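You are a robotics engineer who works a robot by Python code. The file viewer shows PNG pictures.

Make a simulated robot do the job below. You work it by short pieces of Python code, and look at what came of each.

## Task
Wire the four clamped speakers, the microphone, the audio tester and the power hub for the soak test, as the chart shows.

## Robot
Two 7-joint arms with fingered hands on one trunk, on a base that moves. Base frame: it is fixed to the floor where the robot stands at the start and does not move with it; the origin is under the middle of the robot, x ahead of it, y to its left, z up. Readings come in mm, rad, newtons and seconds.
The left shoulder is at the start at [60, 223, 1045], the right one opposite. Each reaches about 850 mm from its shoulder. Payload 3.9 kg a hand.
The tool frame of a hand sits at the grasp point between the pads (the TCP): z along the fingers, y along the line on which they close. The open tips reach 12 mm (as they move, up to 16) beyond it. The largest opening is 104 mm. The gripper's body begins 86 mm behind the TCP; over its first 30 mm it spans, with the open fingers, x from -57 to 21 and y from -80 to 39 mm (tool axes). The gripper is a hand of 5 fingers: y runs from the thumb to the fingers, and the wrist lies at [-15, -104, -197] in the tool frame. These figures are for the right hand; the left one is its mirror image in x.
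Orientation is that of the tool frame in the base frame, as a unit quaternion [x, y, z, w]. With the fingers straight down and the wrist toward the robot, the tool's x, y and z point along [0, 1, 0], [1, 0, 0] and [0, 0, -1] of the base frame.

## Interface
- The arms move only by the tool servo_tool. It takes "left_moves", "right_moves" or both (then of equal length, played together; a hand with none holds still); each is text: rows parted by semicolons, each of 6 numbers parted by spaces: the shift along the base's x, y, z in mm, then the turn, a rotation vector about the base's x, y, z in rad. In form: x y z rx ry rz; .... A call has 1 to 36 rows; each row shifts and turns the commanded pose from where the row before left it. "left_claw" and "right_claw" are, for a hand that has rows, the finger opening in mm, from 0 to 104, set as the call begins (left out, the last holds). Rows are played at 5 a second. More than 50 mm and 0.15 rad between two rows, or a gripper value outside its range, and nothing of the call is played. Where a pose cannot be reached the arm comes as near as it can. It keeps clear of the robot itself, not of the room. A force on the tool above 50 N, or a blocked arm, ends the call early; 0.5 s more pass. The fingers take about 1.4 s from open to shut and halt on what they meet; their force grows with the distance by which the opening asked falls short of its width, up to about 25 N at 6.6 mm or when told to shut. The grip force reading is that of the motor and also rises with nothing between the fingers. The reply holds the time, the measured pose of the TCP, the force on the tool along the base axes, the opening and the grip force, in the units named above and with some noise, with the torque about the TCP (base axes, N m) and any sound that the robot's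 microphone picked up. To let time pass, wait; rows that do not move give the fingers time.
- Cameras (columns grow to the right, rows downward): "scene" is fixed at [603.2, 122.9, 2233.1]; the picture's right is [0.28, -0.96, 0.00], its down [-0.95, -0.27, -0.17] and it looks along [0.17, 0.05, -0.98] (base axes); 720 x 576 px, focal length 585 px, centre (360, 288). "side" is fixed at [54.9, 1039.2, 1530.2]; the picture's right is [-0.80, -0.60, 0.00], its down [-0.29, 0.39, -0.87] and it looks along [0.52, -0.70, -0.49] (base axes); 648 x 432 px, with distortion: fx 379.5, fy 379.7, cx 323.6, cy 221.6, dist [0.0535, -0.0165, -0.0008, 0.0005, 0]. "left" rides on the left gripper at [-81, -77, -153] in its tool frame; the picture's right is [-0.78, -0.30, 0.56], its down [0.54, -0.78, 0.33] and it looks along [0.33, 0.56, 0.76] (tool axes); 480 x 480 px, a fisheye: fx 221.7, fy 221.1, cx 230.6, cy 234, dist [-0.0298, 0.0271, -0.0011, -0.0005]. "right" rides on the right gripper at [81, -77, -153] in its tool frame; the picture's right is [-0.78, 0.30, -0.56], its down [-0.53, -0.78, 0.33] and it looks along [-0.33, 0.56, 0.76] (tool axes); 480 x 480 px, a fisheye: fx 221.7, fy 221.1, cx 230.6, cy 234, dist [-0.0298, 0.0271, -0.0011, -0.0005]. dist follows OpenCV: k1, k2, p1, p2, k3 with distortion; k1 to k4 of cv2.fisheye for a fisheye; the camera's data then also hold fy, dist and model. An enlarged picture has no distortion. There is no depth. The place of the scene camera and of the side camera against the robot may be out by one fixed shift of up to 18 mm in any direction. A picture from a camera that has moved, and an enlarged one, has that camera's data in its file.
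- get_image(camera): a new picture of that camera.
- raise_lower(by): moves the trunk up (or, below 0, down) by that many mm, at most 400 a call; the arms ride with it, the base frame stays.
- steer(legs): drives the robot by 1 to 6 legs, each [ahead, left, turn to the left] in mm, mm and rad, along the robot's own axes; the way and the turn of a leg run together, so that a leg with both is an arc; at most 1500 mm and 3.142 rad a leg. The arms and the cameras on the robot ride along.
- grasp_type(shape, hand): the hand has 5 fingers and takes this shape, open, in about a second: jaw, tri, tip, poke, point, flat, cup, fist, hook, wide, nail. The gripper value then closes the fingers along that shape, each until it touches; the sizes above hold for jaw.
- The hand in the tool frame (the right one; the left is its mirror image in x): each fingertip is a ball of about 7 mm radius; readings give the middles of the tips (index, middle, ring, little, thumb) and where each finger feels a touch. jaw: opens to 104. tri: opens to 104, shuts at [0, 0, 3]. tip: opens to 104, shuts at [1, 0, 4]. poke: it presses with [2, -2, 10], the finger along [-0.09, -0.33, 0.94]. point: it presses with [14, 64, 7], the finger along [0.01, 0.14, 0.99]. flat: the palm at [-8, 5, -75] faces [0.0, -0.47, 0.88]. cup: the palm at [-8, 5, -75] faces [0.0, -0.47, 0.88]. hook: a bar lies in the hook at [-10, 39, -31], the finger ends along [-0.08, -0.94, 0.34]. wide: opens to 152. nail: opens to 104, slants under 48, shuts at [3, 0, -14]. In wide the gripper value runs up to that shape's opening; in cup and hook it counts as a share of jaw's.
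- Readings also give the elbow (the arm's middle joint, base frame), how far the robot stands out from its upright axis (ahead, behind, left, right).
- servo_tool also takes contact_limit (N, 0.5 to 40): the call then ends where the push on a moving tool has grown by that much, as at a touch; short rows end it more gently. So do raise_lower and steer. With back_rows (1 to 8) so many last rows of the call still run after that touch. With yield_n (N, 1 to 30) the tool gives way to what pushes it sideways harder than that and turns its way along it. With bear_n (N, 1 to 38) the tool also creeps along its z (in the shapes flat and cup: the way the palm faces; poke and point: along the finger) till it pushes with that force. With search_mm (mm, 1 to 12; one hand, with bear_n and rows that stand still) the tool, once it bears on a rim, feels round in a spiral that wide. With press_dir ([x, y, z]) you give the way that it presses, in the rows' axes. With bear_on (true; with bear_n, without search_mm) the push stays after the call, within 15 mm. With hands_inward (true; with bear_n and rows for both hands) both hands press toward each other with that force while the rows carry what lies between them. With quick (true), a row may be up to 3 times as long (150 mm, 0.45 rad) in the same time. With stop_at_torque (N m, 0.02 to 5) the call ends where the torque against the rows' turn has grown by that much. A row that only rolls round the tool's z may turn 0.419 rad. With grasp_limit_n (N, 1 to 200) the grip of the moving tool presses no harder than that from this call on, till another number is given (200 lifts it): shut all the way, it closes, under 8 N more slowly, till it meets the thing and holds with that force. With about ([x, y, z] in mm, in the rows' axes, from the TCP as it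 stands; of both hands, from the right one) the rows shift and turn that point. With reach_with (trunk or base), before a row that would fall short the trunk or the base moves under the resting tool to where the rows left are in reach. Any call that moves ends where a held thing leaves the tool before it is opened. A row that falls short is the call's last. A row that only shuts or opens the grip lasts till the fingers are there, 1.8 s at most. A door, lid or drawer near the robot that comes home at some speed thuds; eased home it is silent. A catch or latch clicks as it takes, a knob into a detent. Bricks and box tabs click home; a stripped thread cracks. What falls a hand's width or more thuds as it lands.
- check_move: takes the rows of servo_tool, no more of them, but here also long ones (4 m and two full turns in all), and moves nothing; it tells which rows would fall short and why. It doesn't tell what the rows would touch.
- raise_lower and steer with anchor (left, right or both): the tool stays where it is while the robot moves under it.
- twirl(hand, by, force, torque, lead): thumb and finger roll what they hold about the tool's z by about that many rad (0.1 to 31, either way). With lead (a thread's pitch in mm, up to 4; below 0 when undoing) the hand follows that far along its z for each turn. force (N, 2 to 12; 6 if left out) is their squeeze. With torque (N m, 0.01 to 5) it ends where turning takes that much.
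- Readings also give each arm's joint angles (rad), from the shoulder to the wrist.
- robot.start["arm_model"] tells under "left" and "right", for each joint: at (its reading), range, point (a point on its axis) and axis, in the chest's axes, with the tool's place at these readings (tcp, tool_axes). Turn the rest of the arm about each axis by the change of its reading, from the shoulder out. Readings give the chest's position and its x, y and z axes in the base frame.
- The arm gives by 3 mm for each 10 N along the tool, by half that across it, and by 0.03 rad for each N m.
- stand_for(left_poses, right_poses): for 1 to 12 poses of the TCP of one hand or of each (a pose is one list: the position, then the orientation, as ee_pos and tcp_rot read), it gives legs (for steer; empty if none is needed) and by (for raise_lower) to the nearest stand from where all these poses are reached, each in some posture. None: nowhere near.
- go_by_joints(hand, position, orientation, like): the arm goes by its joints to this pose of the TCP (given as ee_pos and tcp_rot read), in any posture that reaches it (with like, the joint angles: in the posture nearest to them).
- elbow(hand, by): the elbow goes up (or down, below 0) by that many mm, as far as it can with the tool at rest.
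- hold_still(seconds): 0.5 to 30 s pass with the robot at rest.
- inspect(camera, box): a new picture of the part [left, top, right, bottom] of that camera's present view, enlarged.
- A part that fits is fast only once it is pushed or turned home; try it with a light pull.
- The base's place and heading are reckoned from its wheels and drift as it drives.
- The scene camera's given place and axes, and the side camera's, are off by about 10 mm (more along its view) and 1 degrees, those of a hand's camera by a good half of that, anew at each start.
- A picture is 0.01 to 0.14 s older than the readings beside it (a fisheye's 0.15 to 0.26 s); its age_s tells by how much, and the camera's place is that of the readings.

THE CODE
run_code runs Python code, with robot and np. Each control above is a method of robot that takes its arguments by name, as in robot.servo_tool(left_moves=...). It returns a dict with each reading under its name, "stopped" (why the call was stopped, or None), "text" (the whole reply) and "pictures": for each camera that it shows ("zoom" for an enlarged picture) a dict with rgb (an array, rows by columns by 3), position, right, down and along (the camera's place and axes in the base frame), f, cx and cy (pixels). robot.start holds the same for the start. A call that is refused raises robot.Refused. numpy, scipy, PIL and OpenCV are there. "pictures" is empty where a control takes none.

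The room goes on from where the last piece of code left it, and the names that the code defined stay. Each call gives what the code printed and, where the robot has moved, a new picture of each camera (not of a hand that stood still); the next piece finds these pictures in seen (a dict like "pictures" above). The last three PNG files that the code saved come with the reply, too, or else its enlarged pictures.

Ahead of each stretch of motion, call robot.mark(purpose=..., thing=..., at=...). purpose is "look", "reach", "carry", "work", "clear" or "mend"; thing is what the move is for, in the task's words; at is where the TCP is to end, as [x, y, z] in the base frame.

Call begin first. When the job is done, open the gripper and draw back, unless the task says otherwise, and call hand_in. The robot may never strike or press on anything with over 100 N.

Request:
begin()

```text
The code runs in /workdir/runs/start0.
time_s: 0.0
left_ee_pos: [387.6, 308.1, 1294.9]
left_tcp_rot: [0.707, 0.707, -0.001, 0.001]
left_force: [-0.9, 0.1, 0.9]
left_wrist_torque: [-0.02, -0.02, -0.03]
left_gripper_width: 103.5
left_finger_force: 0.1
left_shape: jaw
left_fingertips: [[-5.8, 58.2, 2.7], [11.7, 58.8, 4.9], [28.5, 60.2, 0.1], [43.3, 56.6, -19.1], [-0.1, -58.5, 1.7]]
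left_joint angles: [0.154, 2.407, 0.824, 1.386, 2.19, -1.646, 0.428]
left_elbow: [80.0, 431.9, 1297.5]
right_ee_pos: [358.6, -87.5, 1361.6]
right_tcp_rot: [0.707, 0.707, -0.001, -0.001]
right_force: [-0.4, -0.1, 0.0]
right_wrist_torque: [-0.05, -0.03, -0.01]
right_gripper_width: 103.7
right_finger_force: 0.1
right_shape: jaw
right_fingertips: [[6.4, 58.3, 3.3], [-11.2, 59.0, 4.1], [-27.5, 58.9, 0.2], [-42.8, 56.9, -18.6], [0.0, -59.0, 2.5]]
right_joint angles: [2.909, 0.295, -1.475, 1.066, -1.225, 2.011, -2.265]
right_elbow: [186.0, -299.5, 1339.6]
trunk travel left (down, up): [-170.0, 222.0]
robot x, y, heading: [3.0, -1.2, -0.001]
stands out: [464.0, 426.0, 511.0, 369.0]
chest position: [19.8, 0.7, 1051.1]
chest axes: [[0.9846, -0.0002, -0.1749], [0.0, 1.0, -0.001], [0.1749, 0.001, 0.9846]]
at 0 s; pictures: scene, right, left, side
```

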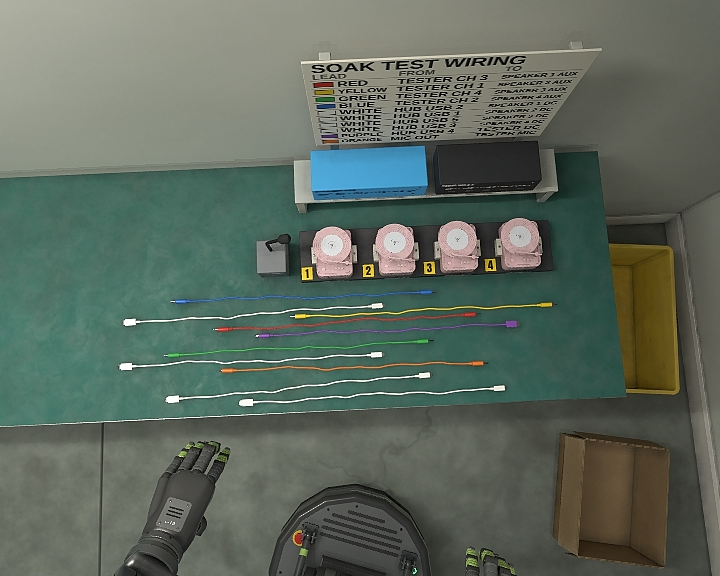

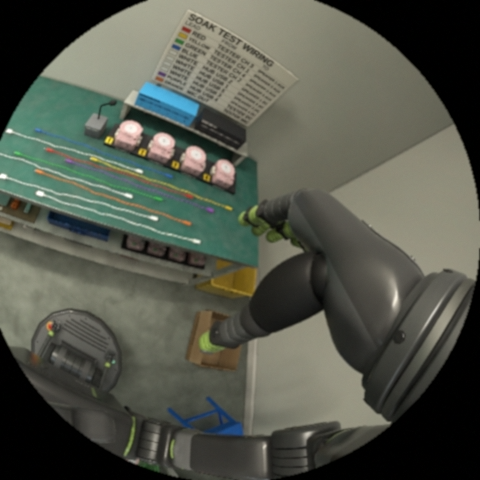

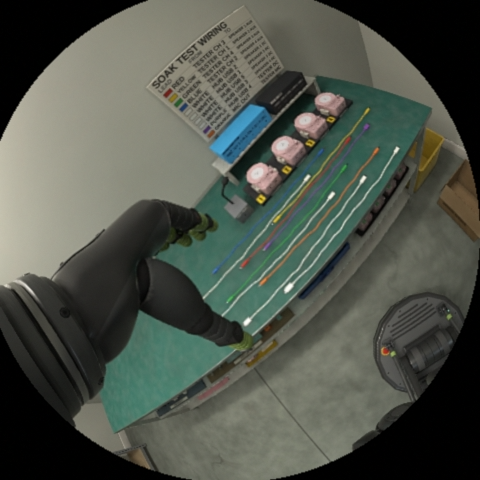

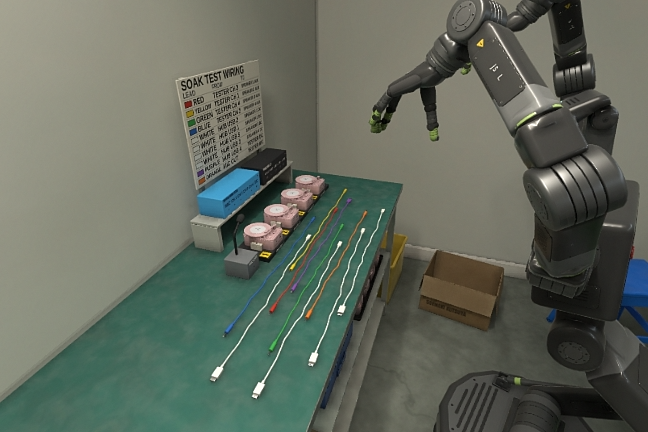

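```python
import numpy as np, cv2
from PIL import Image
print(robot.start.keys())
print({k:(v if k!='rgb' else v.shape) for k,v in robot.start['pictures']['scene'].items()})
print({k:(v if k!='rgb' else v.shape) for k,v in robot.start['pictures']['right'].items()})
r=robot.inspect(camera='scene',box=[290,35,610,165]); print(r['text'])
print({k:(v if k!='rgb' else v.shape) for k,v in r['pictures']['zoom'].items()})
r=robot.inspect(camera='side',box=[165,55,290,200])
r=robot.inspect(camera='scene',box=[240,130,580,300])
```

```text
dict_keys(['stopped', 'text', 'time_s', 'left_ee_pos', 'left_tcp_rot', 'left_force', 'left_wrist_torque', 'left_gripper_width', 'left_finger_force', 'left_shape', 'left_fingertips', 'left_joint angles', 'left_elbow', 'right_ee_pos', 'right_tcp_rot', 'right_force', 'right_wrist_torque', 'right_gripper_width', 'right_finger_force', 'right_shape', 'right_fingertips', 'right_joint angles', 'right_elbow', 'trunk travel left (down, up)', 'robot x, y, heading', 'stands out', 'chest position', 'chest axes', 'pictures', 'arm_model'])
{'position': array([ 603.2,  122.9, 2233.1]), 'right': array([ 0.2757, -0.9612,  0.    ]), 'down': array([-0.9467, -0.2716, -0.1734]), 'along': array([ 0.1667,  0.0478, -0.9849]), 'f': 584.7, 'cx': 360.0, 'cy': 288.0, 'age_s': 0.083, 'rgb': (576, 720, 3)}
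{'position': array([ 282.3,   -5.3, 1513.6]), 'right': array([ 0.2971, -0.776 ,  0.5564]), 'down': array([-0.7765, -0.5354, -0.332 ]), 'along': array([ 0.5555, -0.3334, -0.7617]), 'f': 221.7, 'cx': 230.6, 'cy': 234.0, 'fy': 221.1, 'dist': array([-0.0298,  0.0271, -0.0011, -0.0005]), 'model': 'fisheye', 'age_s': 0.236, 'rgb': (480, 480, 3)}
2.25 times; it has an f, cx and cy of its own
{'position': array([ 603.2,  122.9, 2233.1]), 'right': array([ 0.2757, -0.9612,  0.    ]), 'down': array([-0.9467, -0.2716, -0.1734]), 'along': array([ 0.1667,  0.0478, -0.9849]), 'f': 1315.5, 'cx': 157.5, 'cy': 648.0, 'age_s': 0.083, 'rgb': (576, 720, 3)}
at 0 s; pictures: 002_zoom.png, 003_zoom.png, 004_zoom.png
```

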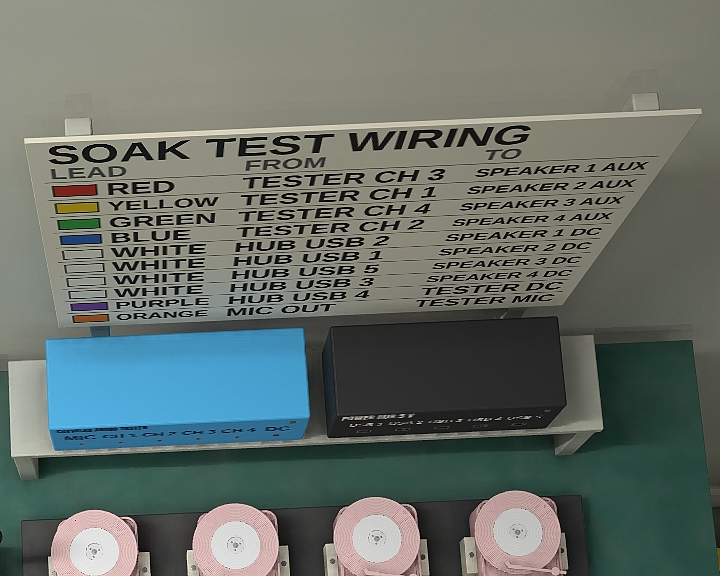

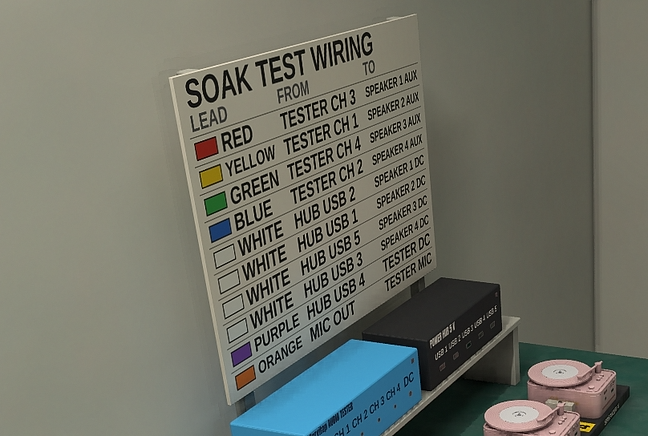

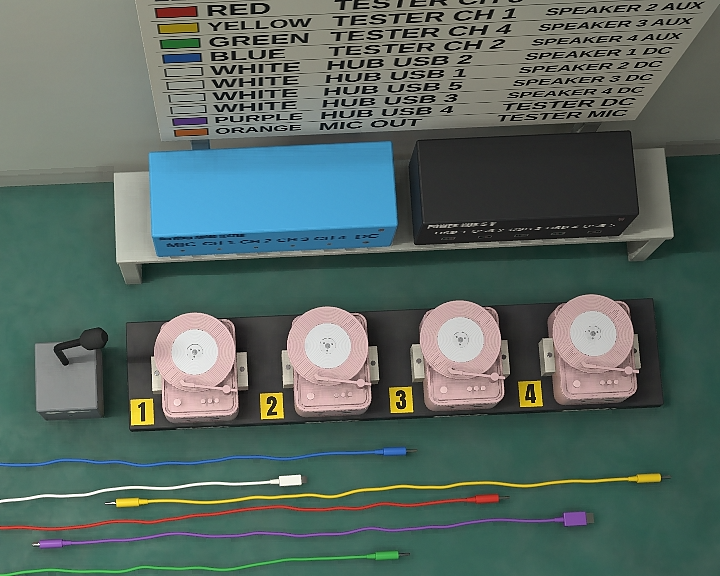

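```python
import os
Z={}
def insp(cam,box,name=None):
    r=robot.inspect(camera=cam,box=[int(b) for b in box]); z=r['pictures']['zoom']
    if name: Z[name]=z
    return z
insp('side',[190,135,298,225],'side_dev')
insp('side',[215,190,323,285],'side_spk')
insp('right',[80,70,260,200],'right0')
```

```text
at 0 s; pictures: 005_zoom.png, 006_zoom.png, 007_zoom.png
```

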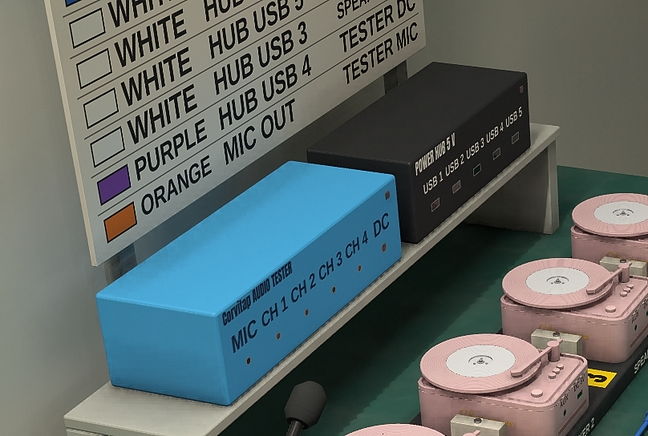

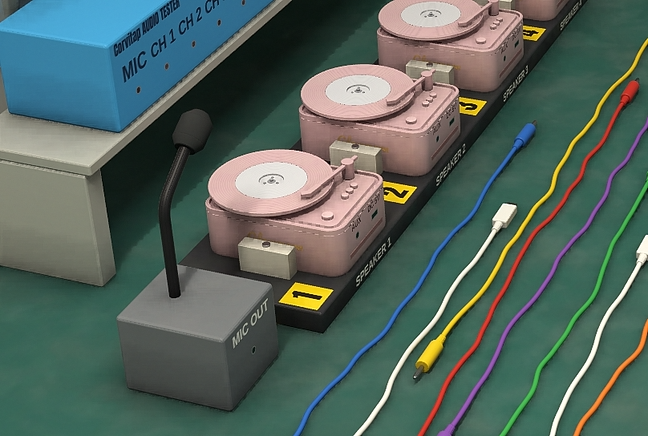

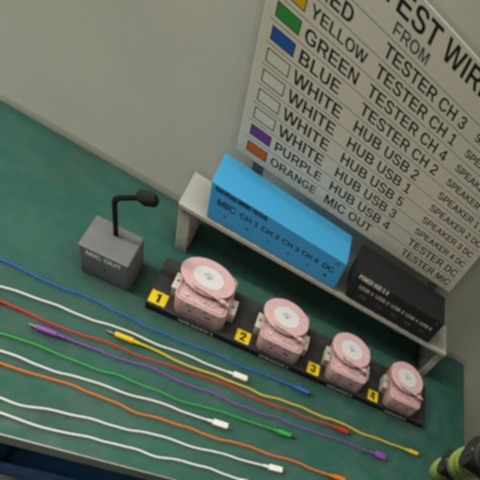

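```python
insp('scene',[110,280,290,424],'leadsL')
insp('scene',[360,275,560,410],'leadsR')
insp('side',[190,280,370,410],'side_leads')
```

```text
at 0 s; pictures: 008_zoom.png, 009_zoom.png, 010_zoom.png
```

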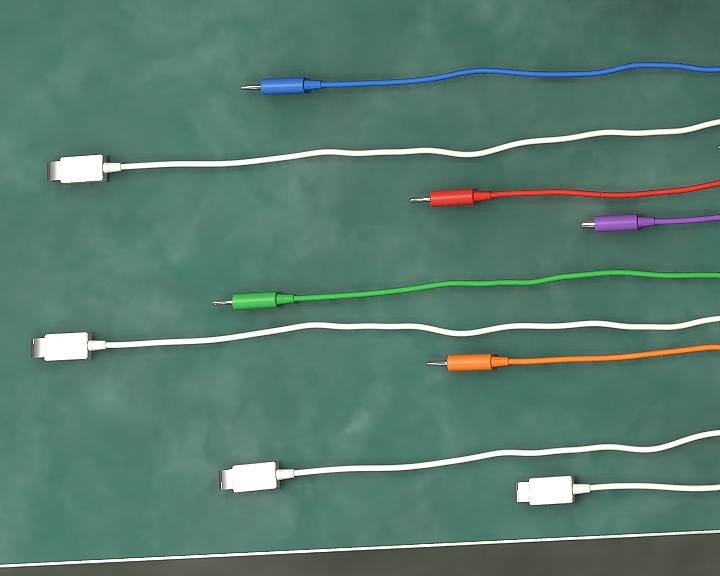

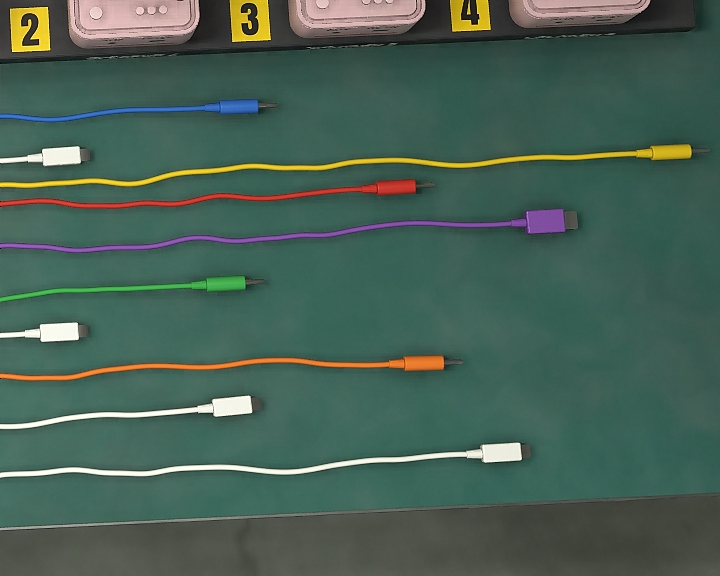

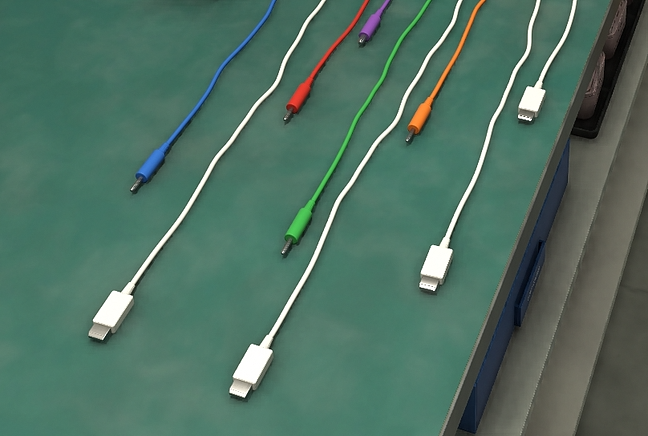

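```python
def crop_stack(items,name,scale=3):
    pass
def zoom_at(cam,u,v,half):
    W,H={'scene':(720,576),'side':(648,432),'left':(480,480),'right':(480,480)}[cam]
    w=half; h=half*H/W
    return insp(cam,[round(u-w),round(v-h),round(u+w),round(v+h)])
ends={'w1L':(129,322),'w2L':(126,366),'w3L':(172,399),'w4L':(246,402),'w1R':(377,306),'w2R':(377,354),'w3R':(425,375),'w4R':(499,388),'puL':(263,335),'puR':(513,324),'blL':(178,301),'blR':(427,292)}
tiles=[]
for k,(u,v) in ends.items():
    z=zoom_at('scene',u,v,60)
    Z['sc_'+k]=z
    im=z['rgb'][288-50:288+50,360-80:360+80]
    im=cv2.resize(im,None,fx=2.5,fy=2.5,interpolation=cv2.INTER_CUBIC).copy()
    cv2.putText(im,k,(5,20),0,0.7,(255,255,0),2)
    tiles.append(im)
rows=[np.hstack(tiles[i:i+4]) for i in range(0,12,4)]
Image.fromarray(np.vstack(rows)).save('t.png')
print(z['f'],z['cx'],z['cy'])
```

```text
3508.0 -42.0 264.0
at 0 s; pictures: t.png
```

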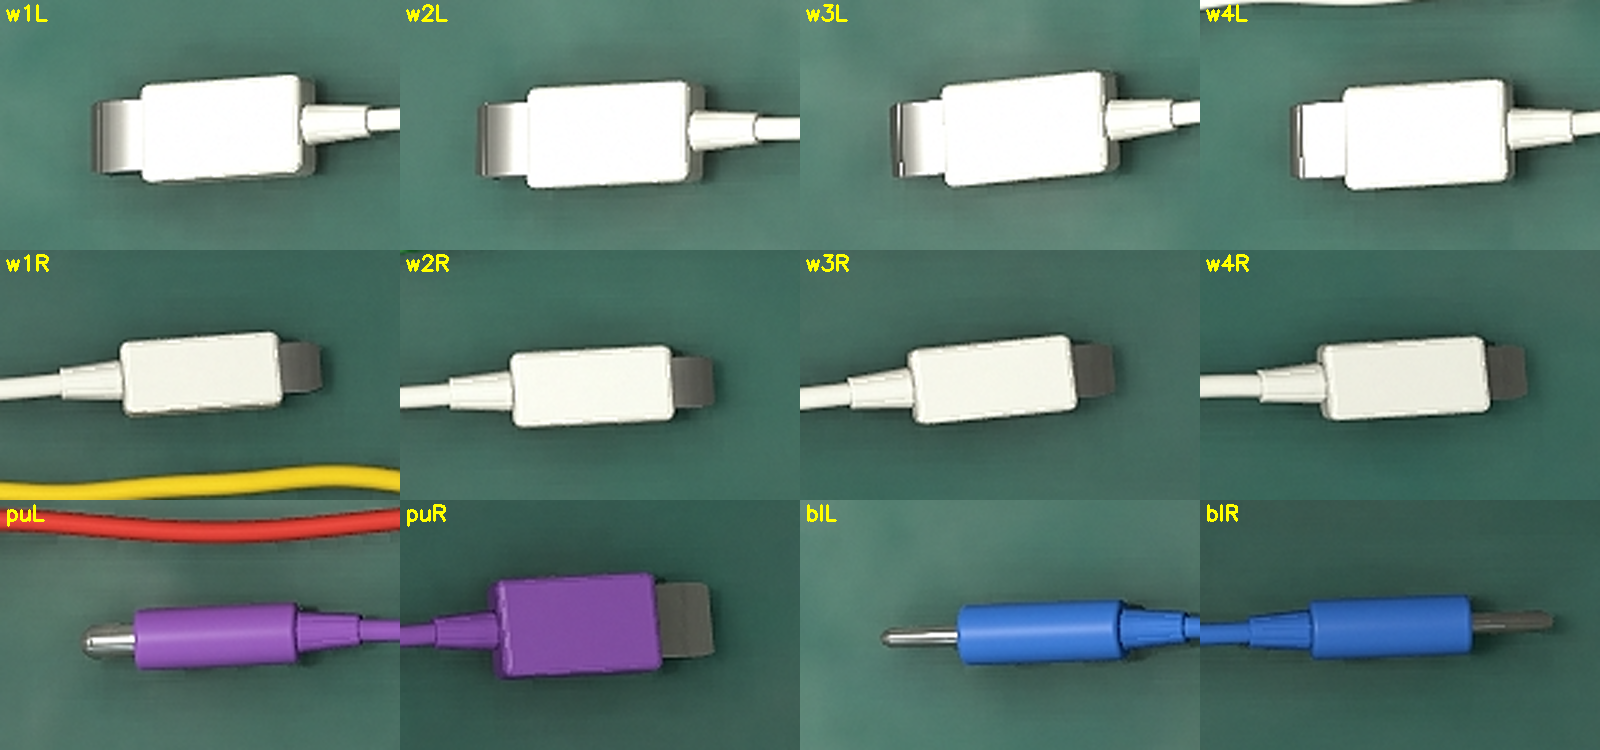

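```python
def tile(cam,u,v,half,cw,ch,scale,label=''):
    z=zoom_at(cam,u,v,half)
    H,W=z['rgb'].shape[:2]
    im=z['rgb'][H//2-ch:H//2+ch,W//2-cw:W//2+cw]
    im=cv2.resize(im,None,fx=scale,fy=scale,interpolation=cv2.INTER_CUBIC).copy()
    cv2.putText(im,label,(5,20),0,0.7,(255,255,0),2)
    return im
t=[tile('side',u,v,54,60,50,3.5,k) for k,(u,v) in {'w1':(218,373),'w2':(259,388),'w3':(313,358),'w4':(341,310)}.items()]
t2=[tile('side',u,v,54,60,50,3.5,k) for k,(u,v) in {'hub12':(264,167),'hub345':(273,161),'testerDC':(251,178),'mic':(257,265)}.items()]
t3=[tile('side',u,v,54,60,50,3.5,k) for k,(u,v) in {'spk1':(276,238),'spk2':(290,218),'tester':(234,194),'pu':(349,201)}.items()]
Image.fromarray(np.vstack([np.hstack(t),np.hstack(t2),np.hstack(t3)])).save('t.png')
```

```text
at 0 s; pictures: t.png
```

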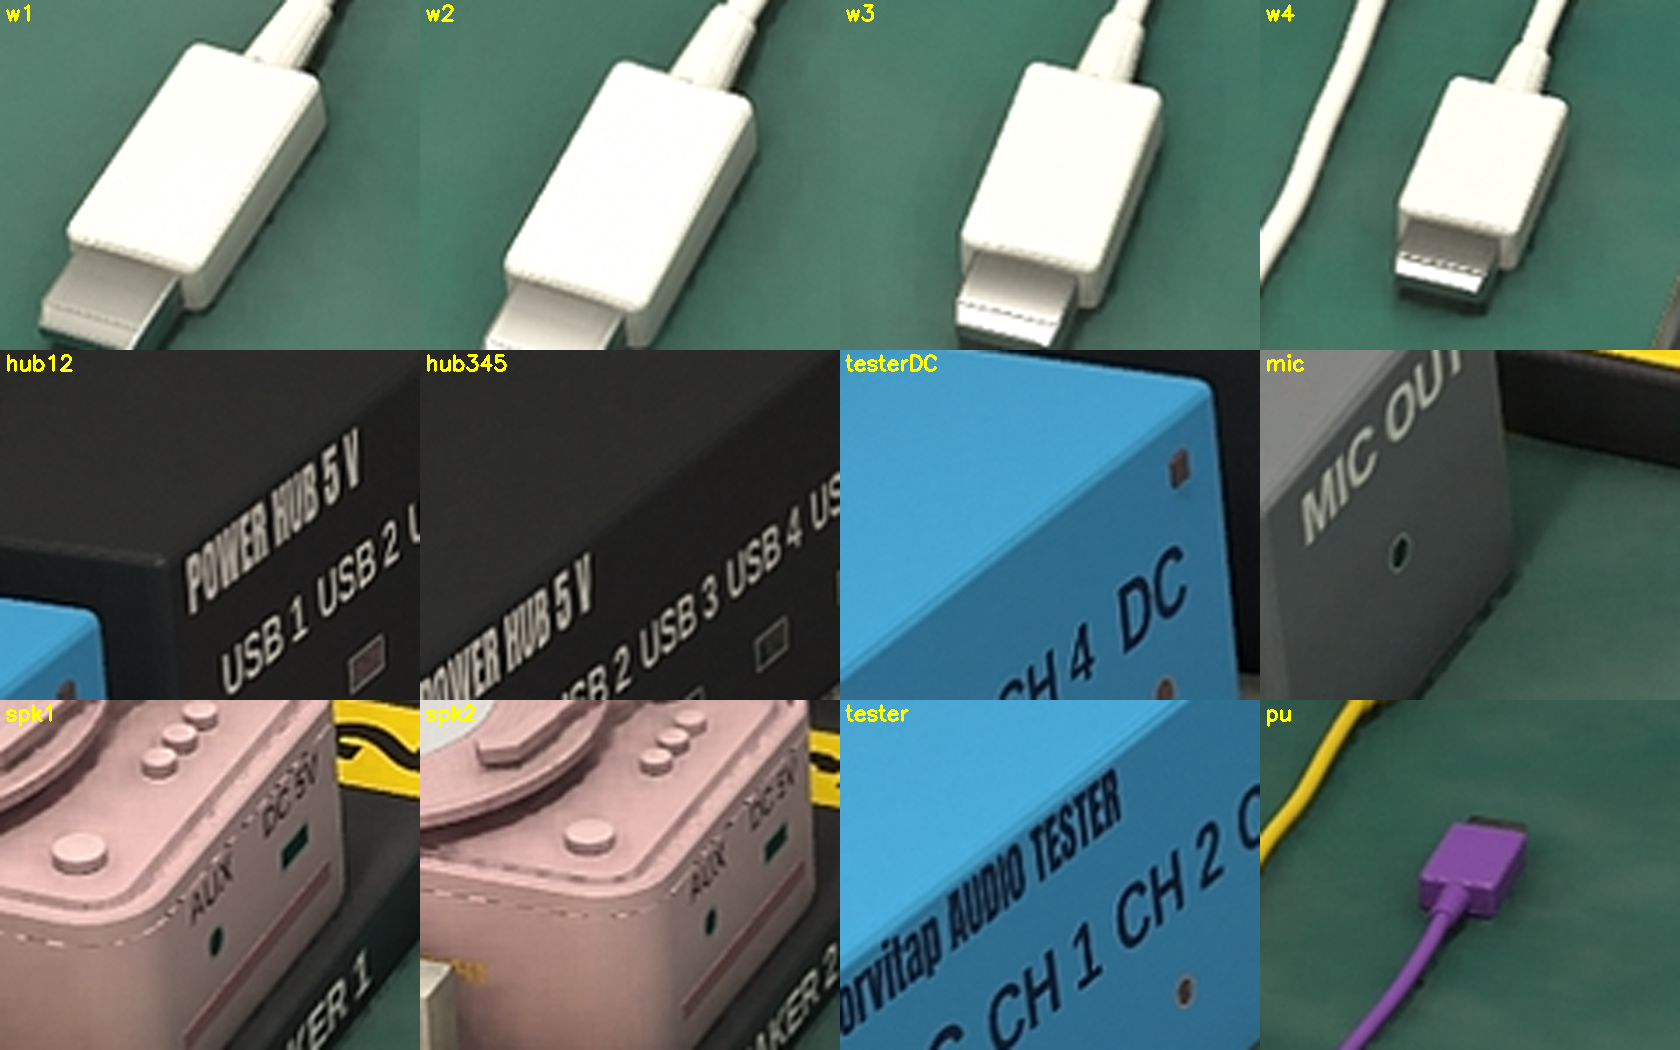

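```python
lib = r'''
import numpy as np, cv2
from scipy.spatial.transform import Rotation as Rot
from scipy.optimize import least_squares
from PIL import Image
def camR(p): 
    R=np.array([p['right'],p['down'],p['along']],float)
    u,_,vt=np.linalg.svd(R); return u@vt
def Kof(p): return np.array([[p['f'],0,p['cx']],[0,p.get('fy',p['f']),p['cy']],[0,0,1.]])
def projc(p,Pc):
    Pc=np.atleast_2d(Pc).astype(float)
    fx=p['f'];fy=p.get('fy',fx)
    if p.get('model')=='fisheye':
        k=p['dist']; r=np.hypot(Pc[:,0],Pc[:,1])+1e-12; th=np.arctan2(r,Pc[:,2])
        td=th*(1+k[0]*th**2+k[1]*th**4+k[2]*th**6+k[3]*th**8)
        return np.c_[p['cx']+fx*td*Pc[:,0]/r,p['cy']+fy*td*Pc[:,1]/r]
    x=Pc[:,0]/Pc[:,2];y=Pc[:,1]/Pc[:,2]
    if p.get('dist') is not None:
        k1,k2,p1,p2,k3=p['dist'];r2=x*x+y*y;c=1+k1*r2+k2*r2**2+k3*r2**3
        x,y=x*c+2*p1*x*y+p2*(r2+2*x*x),y*c+p1*(r2+2*y*y)+2*p2*x*y
    return np.c_[p['cx']+fx*x,p['cy']+fy*y]
def proj(p,P):
    P=np.atleast_2d(np.array(P,float))
    return projc(p,(P-p['position'])@camR(p).T)
def rayc(p,uv):
    uv=np.array(uv,float).reshape(-1,1,2)
    if p.get('model')=='fisheye':
        n=cv2.fisheye.undistortPoints(uv,Kof(p),np.array(p['dist'],float))
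    elif p.get('dist') is not None:
        n=cv2.undistortPoints(uv,Kof(p),np.array(p['dist'],float))
    else:
        n=cv2.undistortPoints(uv,Kof(p),None)
    d=np.c_[n.reshape(-1,2),np.ones(len(uv))]
    return d/np.linalg.norm(d,axis=1)[:,None]
def ray(p,uv): return (rayc(p,uv)@camR(p))[0]
def onplane(p,uv,n,c):
    d=ray(p,uv);n=np.array(n,float);t=(c-n@p['position'])/(n@d);return p['position']+t*d
def onz(p,uv,z): return onplane(p,uv,[0,0,1],z)
def tri(obs):
    A=np.zeros((3,3));b=np.zeros(3)
    for p,uv in obs:
        d=ray(p,uv);M=np.eye(3)-np.outer(d,d);A+=M;b+=M@p['position']
    X=np.linalg.solve(A,b)
    return X,[float(np.linalg.norm(np.cross(X-p['position'],ray(p,uv)))) for p,uv in obs]
'''
open('lib.py','w').write(lib); exec(lib)
np.set_printoptions(precision=3,suppress=True,linewidth=160)
S=robot.start['pictures']
import pprint; pprint.pprint(robot.start['arm_model'])
for k,(a,b) in {'w1L':((129,322),(218,373)),'w2L':((126,366),(259,388)),'w3L':((172,399),(313,358)),'w4L':((246,402),(341,310)),'puR':((513,324),(349,201)),'w1R':((377,306),(299,226))}.items():
    print(k,tri([(S['scene'],a),(S['side'],b)]))
```

```text
{'left': {'at': [0.15411,
                 2.40698,
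                 0.82449,
                 1.38579,
                 2.19004,
                 -1.64497,
                 0.42726],
          'axis': [[0.0002, -1.0, -0.001],
                   [0.9881, 0.0, 0.1539],
                   [0.1143, -0.6696, -0.7339],
                   [0.7954, 0.5043, -0.3362],
                   [-0.564, 0.4128, -0.7152],
                   [-0.281, -0.9104, -0.3038],
                   [-0.7325, -0.0011, 0.6808]],
          'point': [[39.5, 152.5, 0.7],
                    [39.5, 222.0, 0.8],
                    [28.2, 287.8, 72.9],
                    [13.9, 430.4, 253.0],
                    [64.1, 405.7, 334.5],
                    [180.1, 320.8, 481.5],
                    [220.4, 320.9, 444.1]],
          'range': [[-1.15192, 2.96706],
                    [-0.40143, 2.56563],
                    [-2.56563, 2.56563],
                    [0.03491, 2.51327],
                    [-2.86234, 2.86234],
                    [-2.00713, 2.00713],
                    [-3.00197, 3.00197]],
          'slides': [False, False, False, False, False, False, False],
          'tcp': [317.5, 306.0, 305.7],
          'tool_axes': [[-0.0013, 1.0, 0.0003],
                        [0.9845, 0.0012, 0.1753],
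                        [0.1753, 0.0005, -0.9845]]},
 'right': {'at': [2.90981,
                  0.29426,
                  -1.4755,
                  1.06727,
                  -1.2254,
                  2.00992,
                  -2.26561],
           'axis': [[0.0002, -1.0, -0.001],
                    [0.9733, 0.0004, -0.2294],
                    [0.2196, -0.2909, 0.9312],
                    [-0.9752, -0.0914, 0.2014],
                    [0.0828, 0.6938, 0.7154],
                    [-0.5232, 0.6412, -0.5613],
                    [0.7325, 0.0017, -0.6808]],
           'point': [[39.5, -154.6, 0.4],
                     [39.6, -224.1, 0.3],
                     [61.1, -252.7, 91.9],
                     [111.0, -300.4, 311.5],
                     [123.1, -247.5, 394.1],
                     [140.1, -104.8, 541.2],
                     [180.4, -104.8, 503.8]],
           'range': [[-1.15192, 2.96706],
                     [-0.40143, 2.56563],
                     [-2.56563, 2.56563],
                     [0.03491, 2.51327],
                     [-2.86234, 2.86234],
                     [-2.00713, 2.00713],
                     [-3.00197, 3.00197]],
           'slides': [False, False, False, False, False, False, False],
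           'tcp': [277.5, -89.4, 365.4],
           'tool_axes': [[-0.0003, 1.0, 0.0022],
                         [0.9845, -0.0001, 0.1753],
                         [0.1753, 0.0022, -0.9845]]}}
w1L (array([603.423, 710.294, 804.945]), [4.976735826759836, 4.9767358267599775])
w2L (array([500.719, 682.088, 803.479]), [4.240782498714504, 4.240782498714324])
w3L (array([456.151, 548.848, 803.441]), [5.102067660119825, 5.102067660119764])
w4L (array([496.529, 374.888, 803.634]), [7.1938354607485495, 7.193835460748593])
puR (array([ 851.375, -198.761,  807.887]), [11.943919106310991, 11.943919106311032])
w1R (array([814.275, 144.961, 853.476]), [10.167449111699392, 10.167449111699717])
at 0 s; pictures: none, as the robot has not moved
```

```python
ends={'w1A':(129,322),'w2A':(126,366),'w3A':(172,399),'w4A':(246,402),'w1C':(377,306),'w2C':(377,354),'w3C':(425,375),'w4C':(499,388),'puL':(263,335),'puR':(513,324),'blL':(180,301),'blR':(426,292),
'yeL':(300,316),'yeR':(546,305),'reL':(223,329),'reR':(470,315),'grL':(173,355),'grR':(423,341),'orL':(227,370),'orR':(478,363)}
P0={k:onz(S['scene'],uv,804) for k,uv in ends.items()}
SZ={'scene':(720,576),'side':(648,432),'left':(480,480),'right':(480,480)}
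def zoom_pt(cam,pic,P,mag=6):
    u,v=proj(pic,P)[0]
    W,H=SZ[cam]
    w=W/mag/2;h=H/mag/2
    u=min(max(u,w),W-w);v=min(max(v,h),H-h)
    return insp(cam,[round(u-w),round(v-h),round(u+w),round(v+h)])
ZP={}
for cam in ['scene','side','left','right']:
    tiles=[]
    for k,P in P0.items():
        try:
            z=zoom_pt(cam,S[cam],P)
        except Exception as e:
            print(cam,k,e); continue
        ZP[cam,k]=z
    print(cam,{k:(v if k!='rgb' else v.shape) for k,v in z.items()})
def cut(z,P,hw,hh,scale=1,mark=True,label=''):
    u,v=proj(z,P)[0]
    M=np.array([[scale,0,-(u-hw)*scale],[0,scale,-(v-hh)*scale]])
    im=cv2.warpAffine(z['rgb'],M,(int(2*hw*scale),int(2*hh*scale)),flags=cv2.INTER_CUBIC)
    if mark: cv2.drawMarker(im,(int(hw*scale),int(hh*scale)),(255,0,255),cv2.MARKER_CROSS,10,1)
    cv2.putText(im,label,(3,14),0,0.5,(255,255,0),1)
    return im
rows=[]
ks=list(P0)
for cam in ['scene','side','left','right']:
    for part in (ks[:10],ks[10:]):
        rows.append(np.hstack([cut(ZP[cam,k],P0[k],80,60,1,True,cam[:2]+k) for k in part]))
Image.fromarray(np.vstack(rows)).save('t.png')
```

```text
scene {'position': array([ 603.2,  122.9, 2233.1]), 'right': array([ 0.276, -0.961,  0.   ]), 'down': array([-0.947, -0.272, -0.173]), 'along': array([ 0.167,  0.048, -0.985]), 'f': 3508.0, 'cx': -348.0, 'cy': -162.0, 'age_s': 0.083, 'rgb': (576, 720, 3)}
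side {'position': array([  54.9, 1039.2, 1530.2]), 'right': array([-0.803, -0.596,  0.   ]), 'down': array([-0.292,  0.393, -0.872]), 'along': array([ 0.519, -0.7  , -0.49 ]), 'f': 2283.5, 'cx': 112.0, 'cy': 263.7, 'age_s': 0.045, 'rgb': (436, 648, 3)}
left {'position': array([ 310.7,  228.9, 1448.5]), 'right': array([-0.294, -0.777, -0.556]), 'down': array([-0.778,  0.533, -0.333]), 'along': array([ 0.555,  0.335, -0.761]), 'f': 585.3, 'cx': -309.5, 'cy': 590.9, 'age_s': 0.231, 'rgb': (480, 480, 3)}
right {'position': array([ 282.3,   -5.3, 1513.6]), 'right': array([ 0.297, -0.776,  0.556]), 'down': array([-0.776, -0.535, -0.332]), 'along': array([ 0.555, -0.333, -0.762]), 'f': 1238.2, 'cx': 483.5, 'cy': 325.5, 'age_s': 0.236, 'rgb': (480, 480, 3)}
at 0 s; pictures: t.png
```

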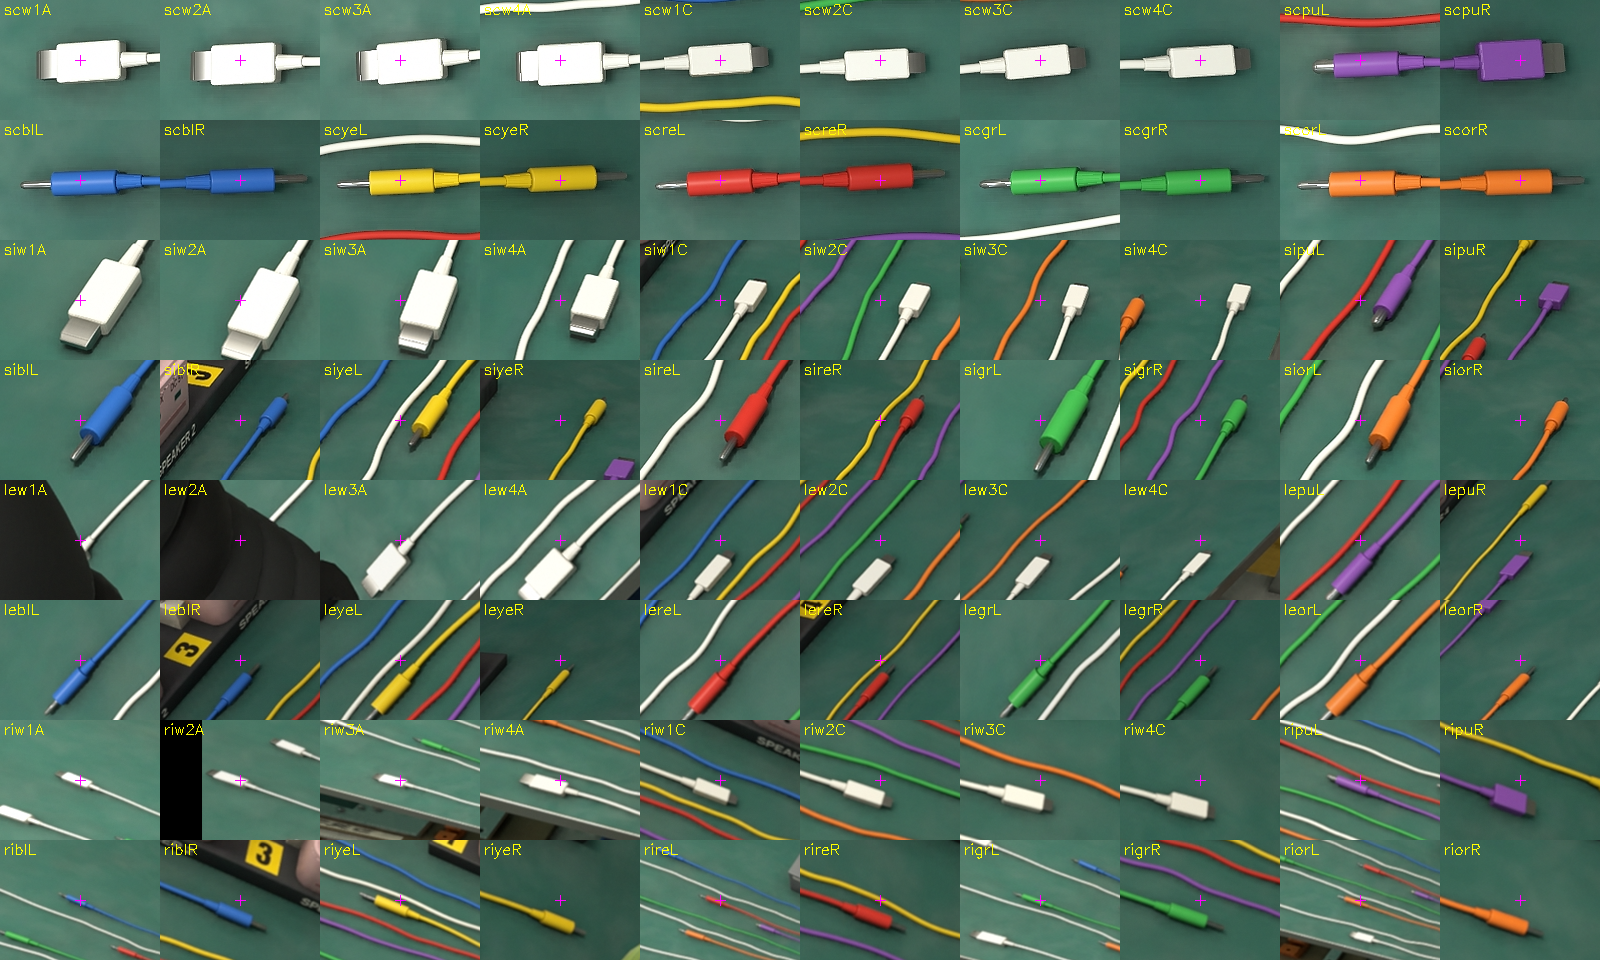

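```python
def colmask(rgb,c):
    h=cv2.cvtColor(rgb,cv2.COLOR_RGB2HSV).astype(int);H,Sa,V=h[...,0],h[...,1],h[...,2]
    if c=='w': m=(Sa<45)&(V>150)
    elif c=='pu': m=(H>125)&(H<155)&(Sa>70)&(V>45)
    elif c=='bl': m=(H>98)&(H<120)&(Sa>110)&(V>55)
    elif c=='ye': m=(H>20)&(H<34)&(Sa>130)&(V>70)
    elif c=='re': m=((H<6)|(H>172))&(Sa>130)&(V>60)
    elif c=='gr': m=(H>50)&(H<72)&(Sa>115)&(V>60)
    elif c=='or': m=(H>=6)&(H<20)&(Sa>130)&(V>80)
    return m.astype(np.uint8)
def ckey(k): return 'w' if k[0]=='w' else k[:2]
def body_centre(z,k,P,rad=70):
    m=colmask(z['rgb'],ckey(k)); m=cv2.morphologyEx(m,cv2.MORPH_CLOSE,np.ones((3,3),np.uint8))
    u,v=proj(z,P)[0]
    dt=cv2.distanceTransform(m,cv2.DIST_L2,5)
    yy,xx=np.mgrid[:m.shape[0],:m.shape[1]]
    d2=dt*(np.hypot(xx-u,yy-v)<rad)
    r=d2.max()
    if r<2.5: return None
    ks=int(2*round(r*0.75)+1)
    o=cv2.morphologyEx(m,cv2.MORPH_OPEN,cv2.getStructuringElement(cv2.MORPH_ELLIPSE,(ks,ks)))
    n,lab,st,cen=cv2.connectedComponentsWithStats(o)
    j=lab[np.unravel_index(d2.argmax(),d2.shape)]
    if j==0: return None
    return cen[j]
OBS={}
rows=[]
for cam in ['scene','side','left','right']:
    for part in (ks[:10],ks[10:]):
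        row=[]
        for k in part:
            z=ZP[cam,k]; c=body_centre(z,k,P0[k])
            im=cut(z,P0[k],80,60,1,False,cam[:2]+k)
            if c is not None:
                OBS[cam,k]=(z,c); u,v=proj(z,P0[k])[0]
                cv2.drawMarker(im,(int(round(c[0]-u+80)),int(round(c[1]-v+60))),(0,0,0),cv2.MARKER_CROSS,8,1)
            row.append(im)
        rows.append(np.hstack(row))
Image.fromarray(np.vstack(rows)).save('t.png')
z1=insp('scene',[300,140,440,252],'sc_tester'); z2=insp('scene',[425,130,565,242],'sc_hub')
Image.fromarray(np.hstack([z1['rgb'],z2['rgb']])).save('t2.png')
```

```text
at 0 s; pictures: t.png, t2.png
```

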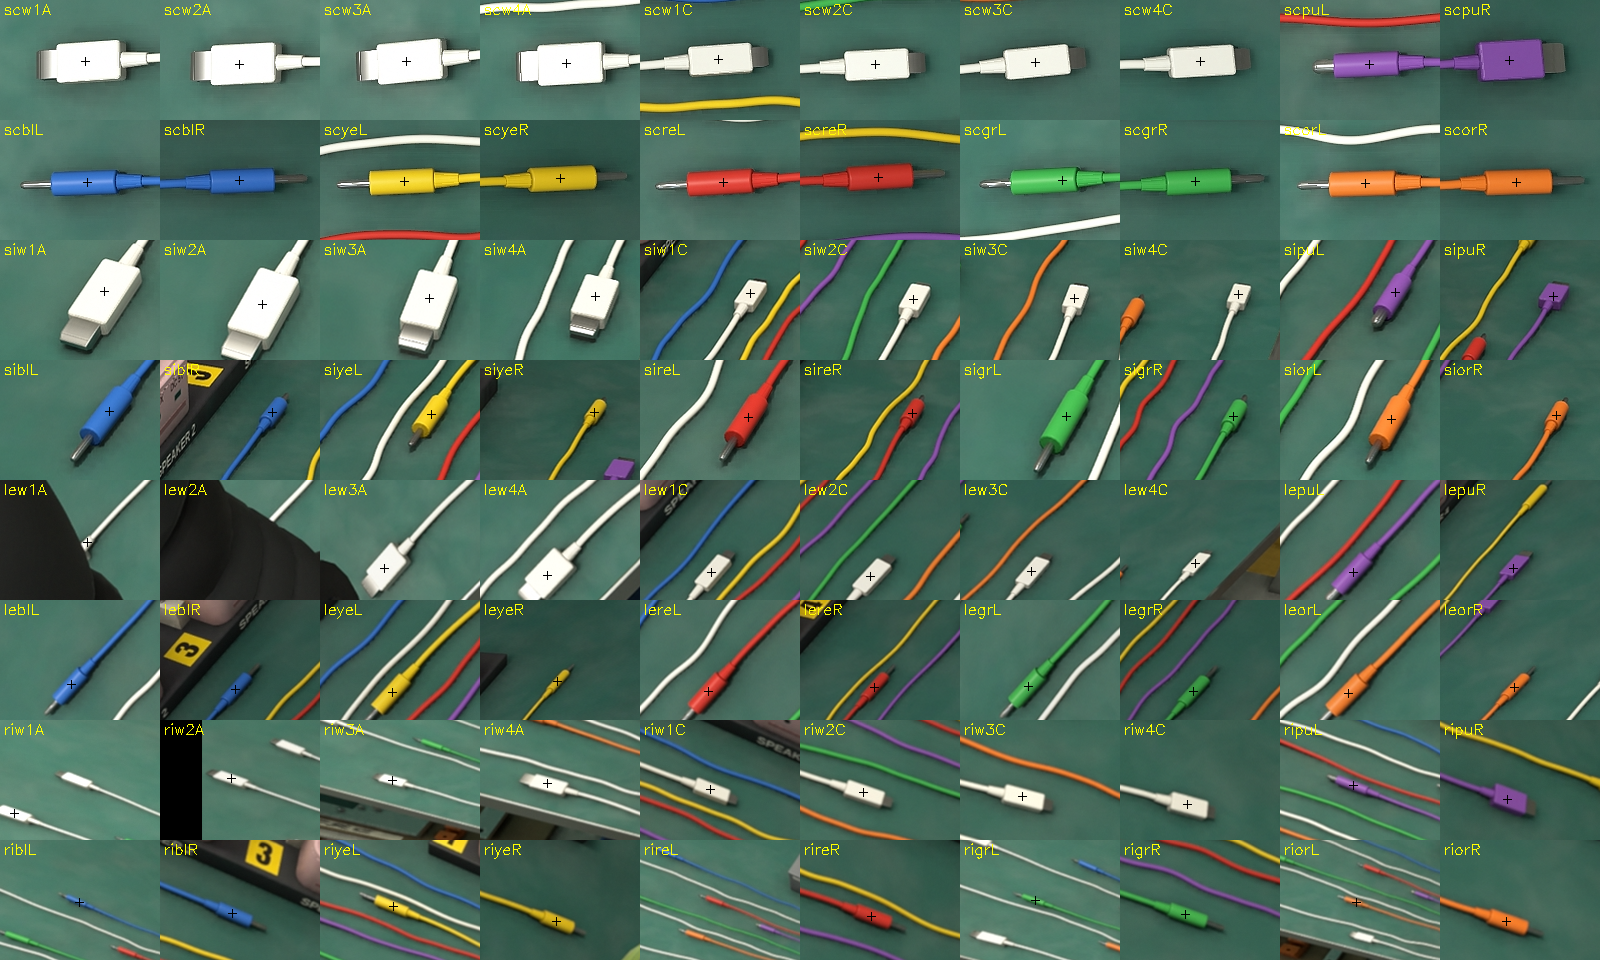

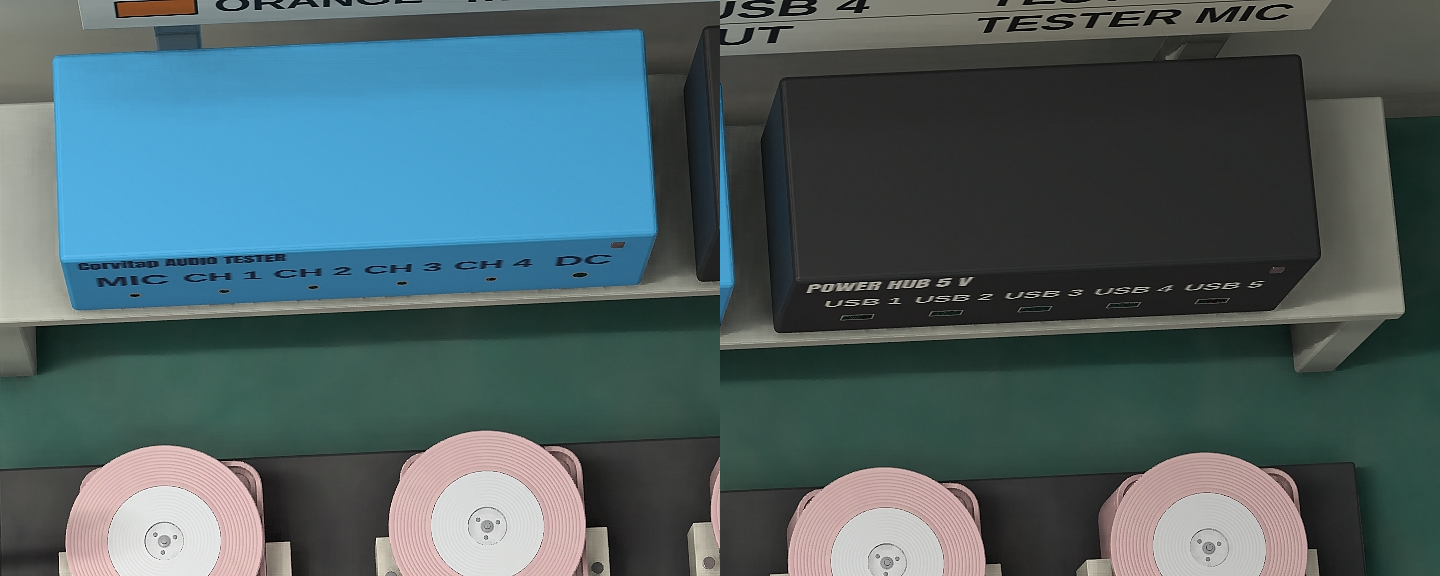

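```python
def grid(im,step=50):
    im=im.copy()
    for x in range(0,im.shape[1],step):
        cv2.line(im,(x,0),(x,6),(255,255,0),1)
        if x%100==0: cv2.putText(im,str(x),(x+2,16),0,0.4,(255,255,0),1)
    for y in range(0,im.shape[0],step):
        cv2.line(im,(0,y),(6,y),(255,255,0),1)
        if y%100==0: cv2.putText(im,str(y),(8,y+4),0,0.4,(255,255,0),1)
    return im
def up(z,s=2): return cv2.resize(z['rgb'],None,fx=s,fy=s,interpolation=cv2.INTER_CUBIC)
Image.fromarray(up(Z['side_dev'])).save('t.png')
insp('side',[228,168,336,240],'side_spk2')
Image.fromarray(up(Z['side_spk'])).save('t2.png')
Image.fromarray(up(Z['side_spk2'])).save('t3.png')
```

```text
at 0 s; pictures: t.png, t2.png, t3.png
```

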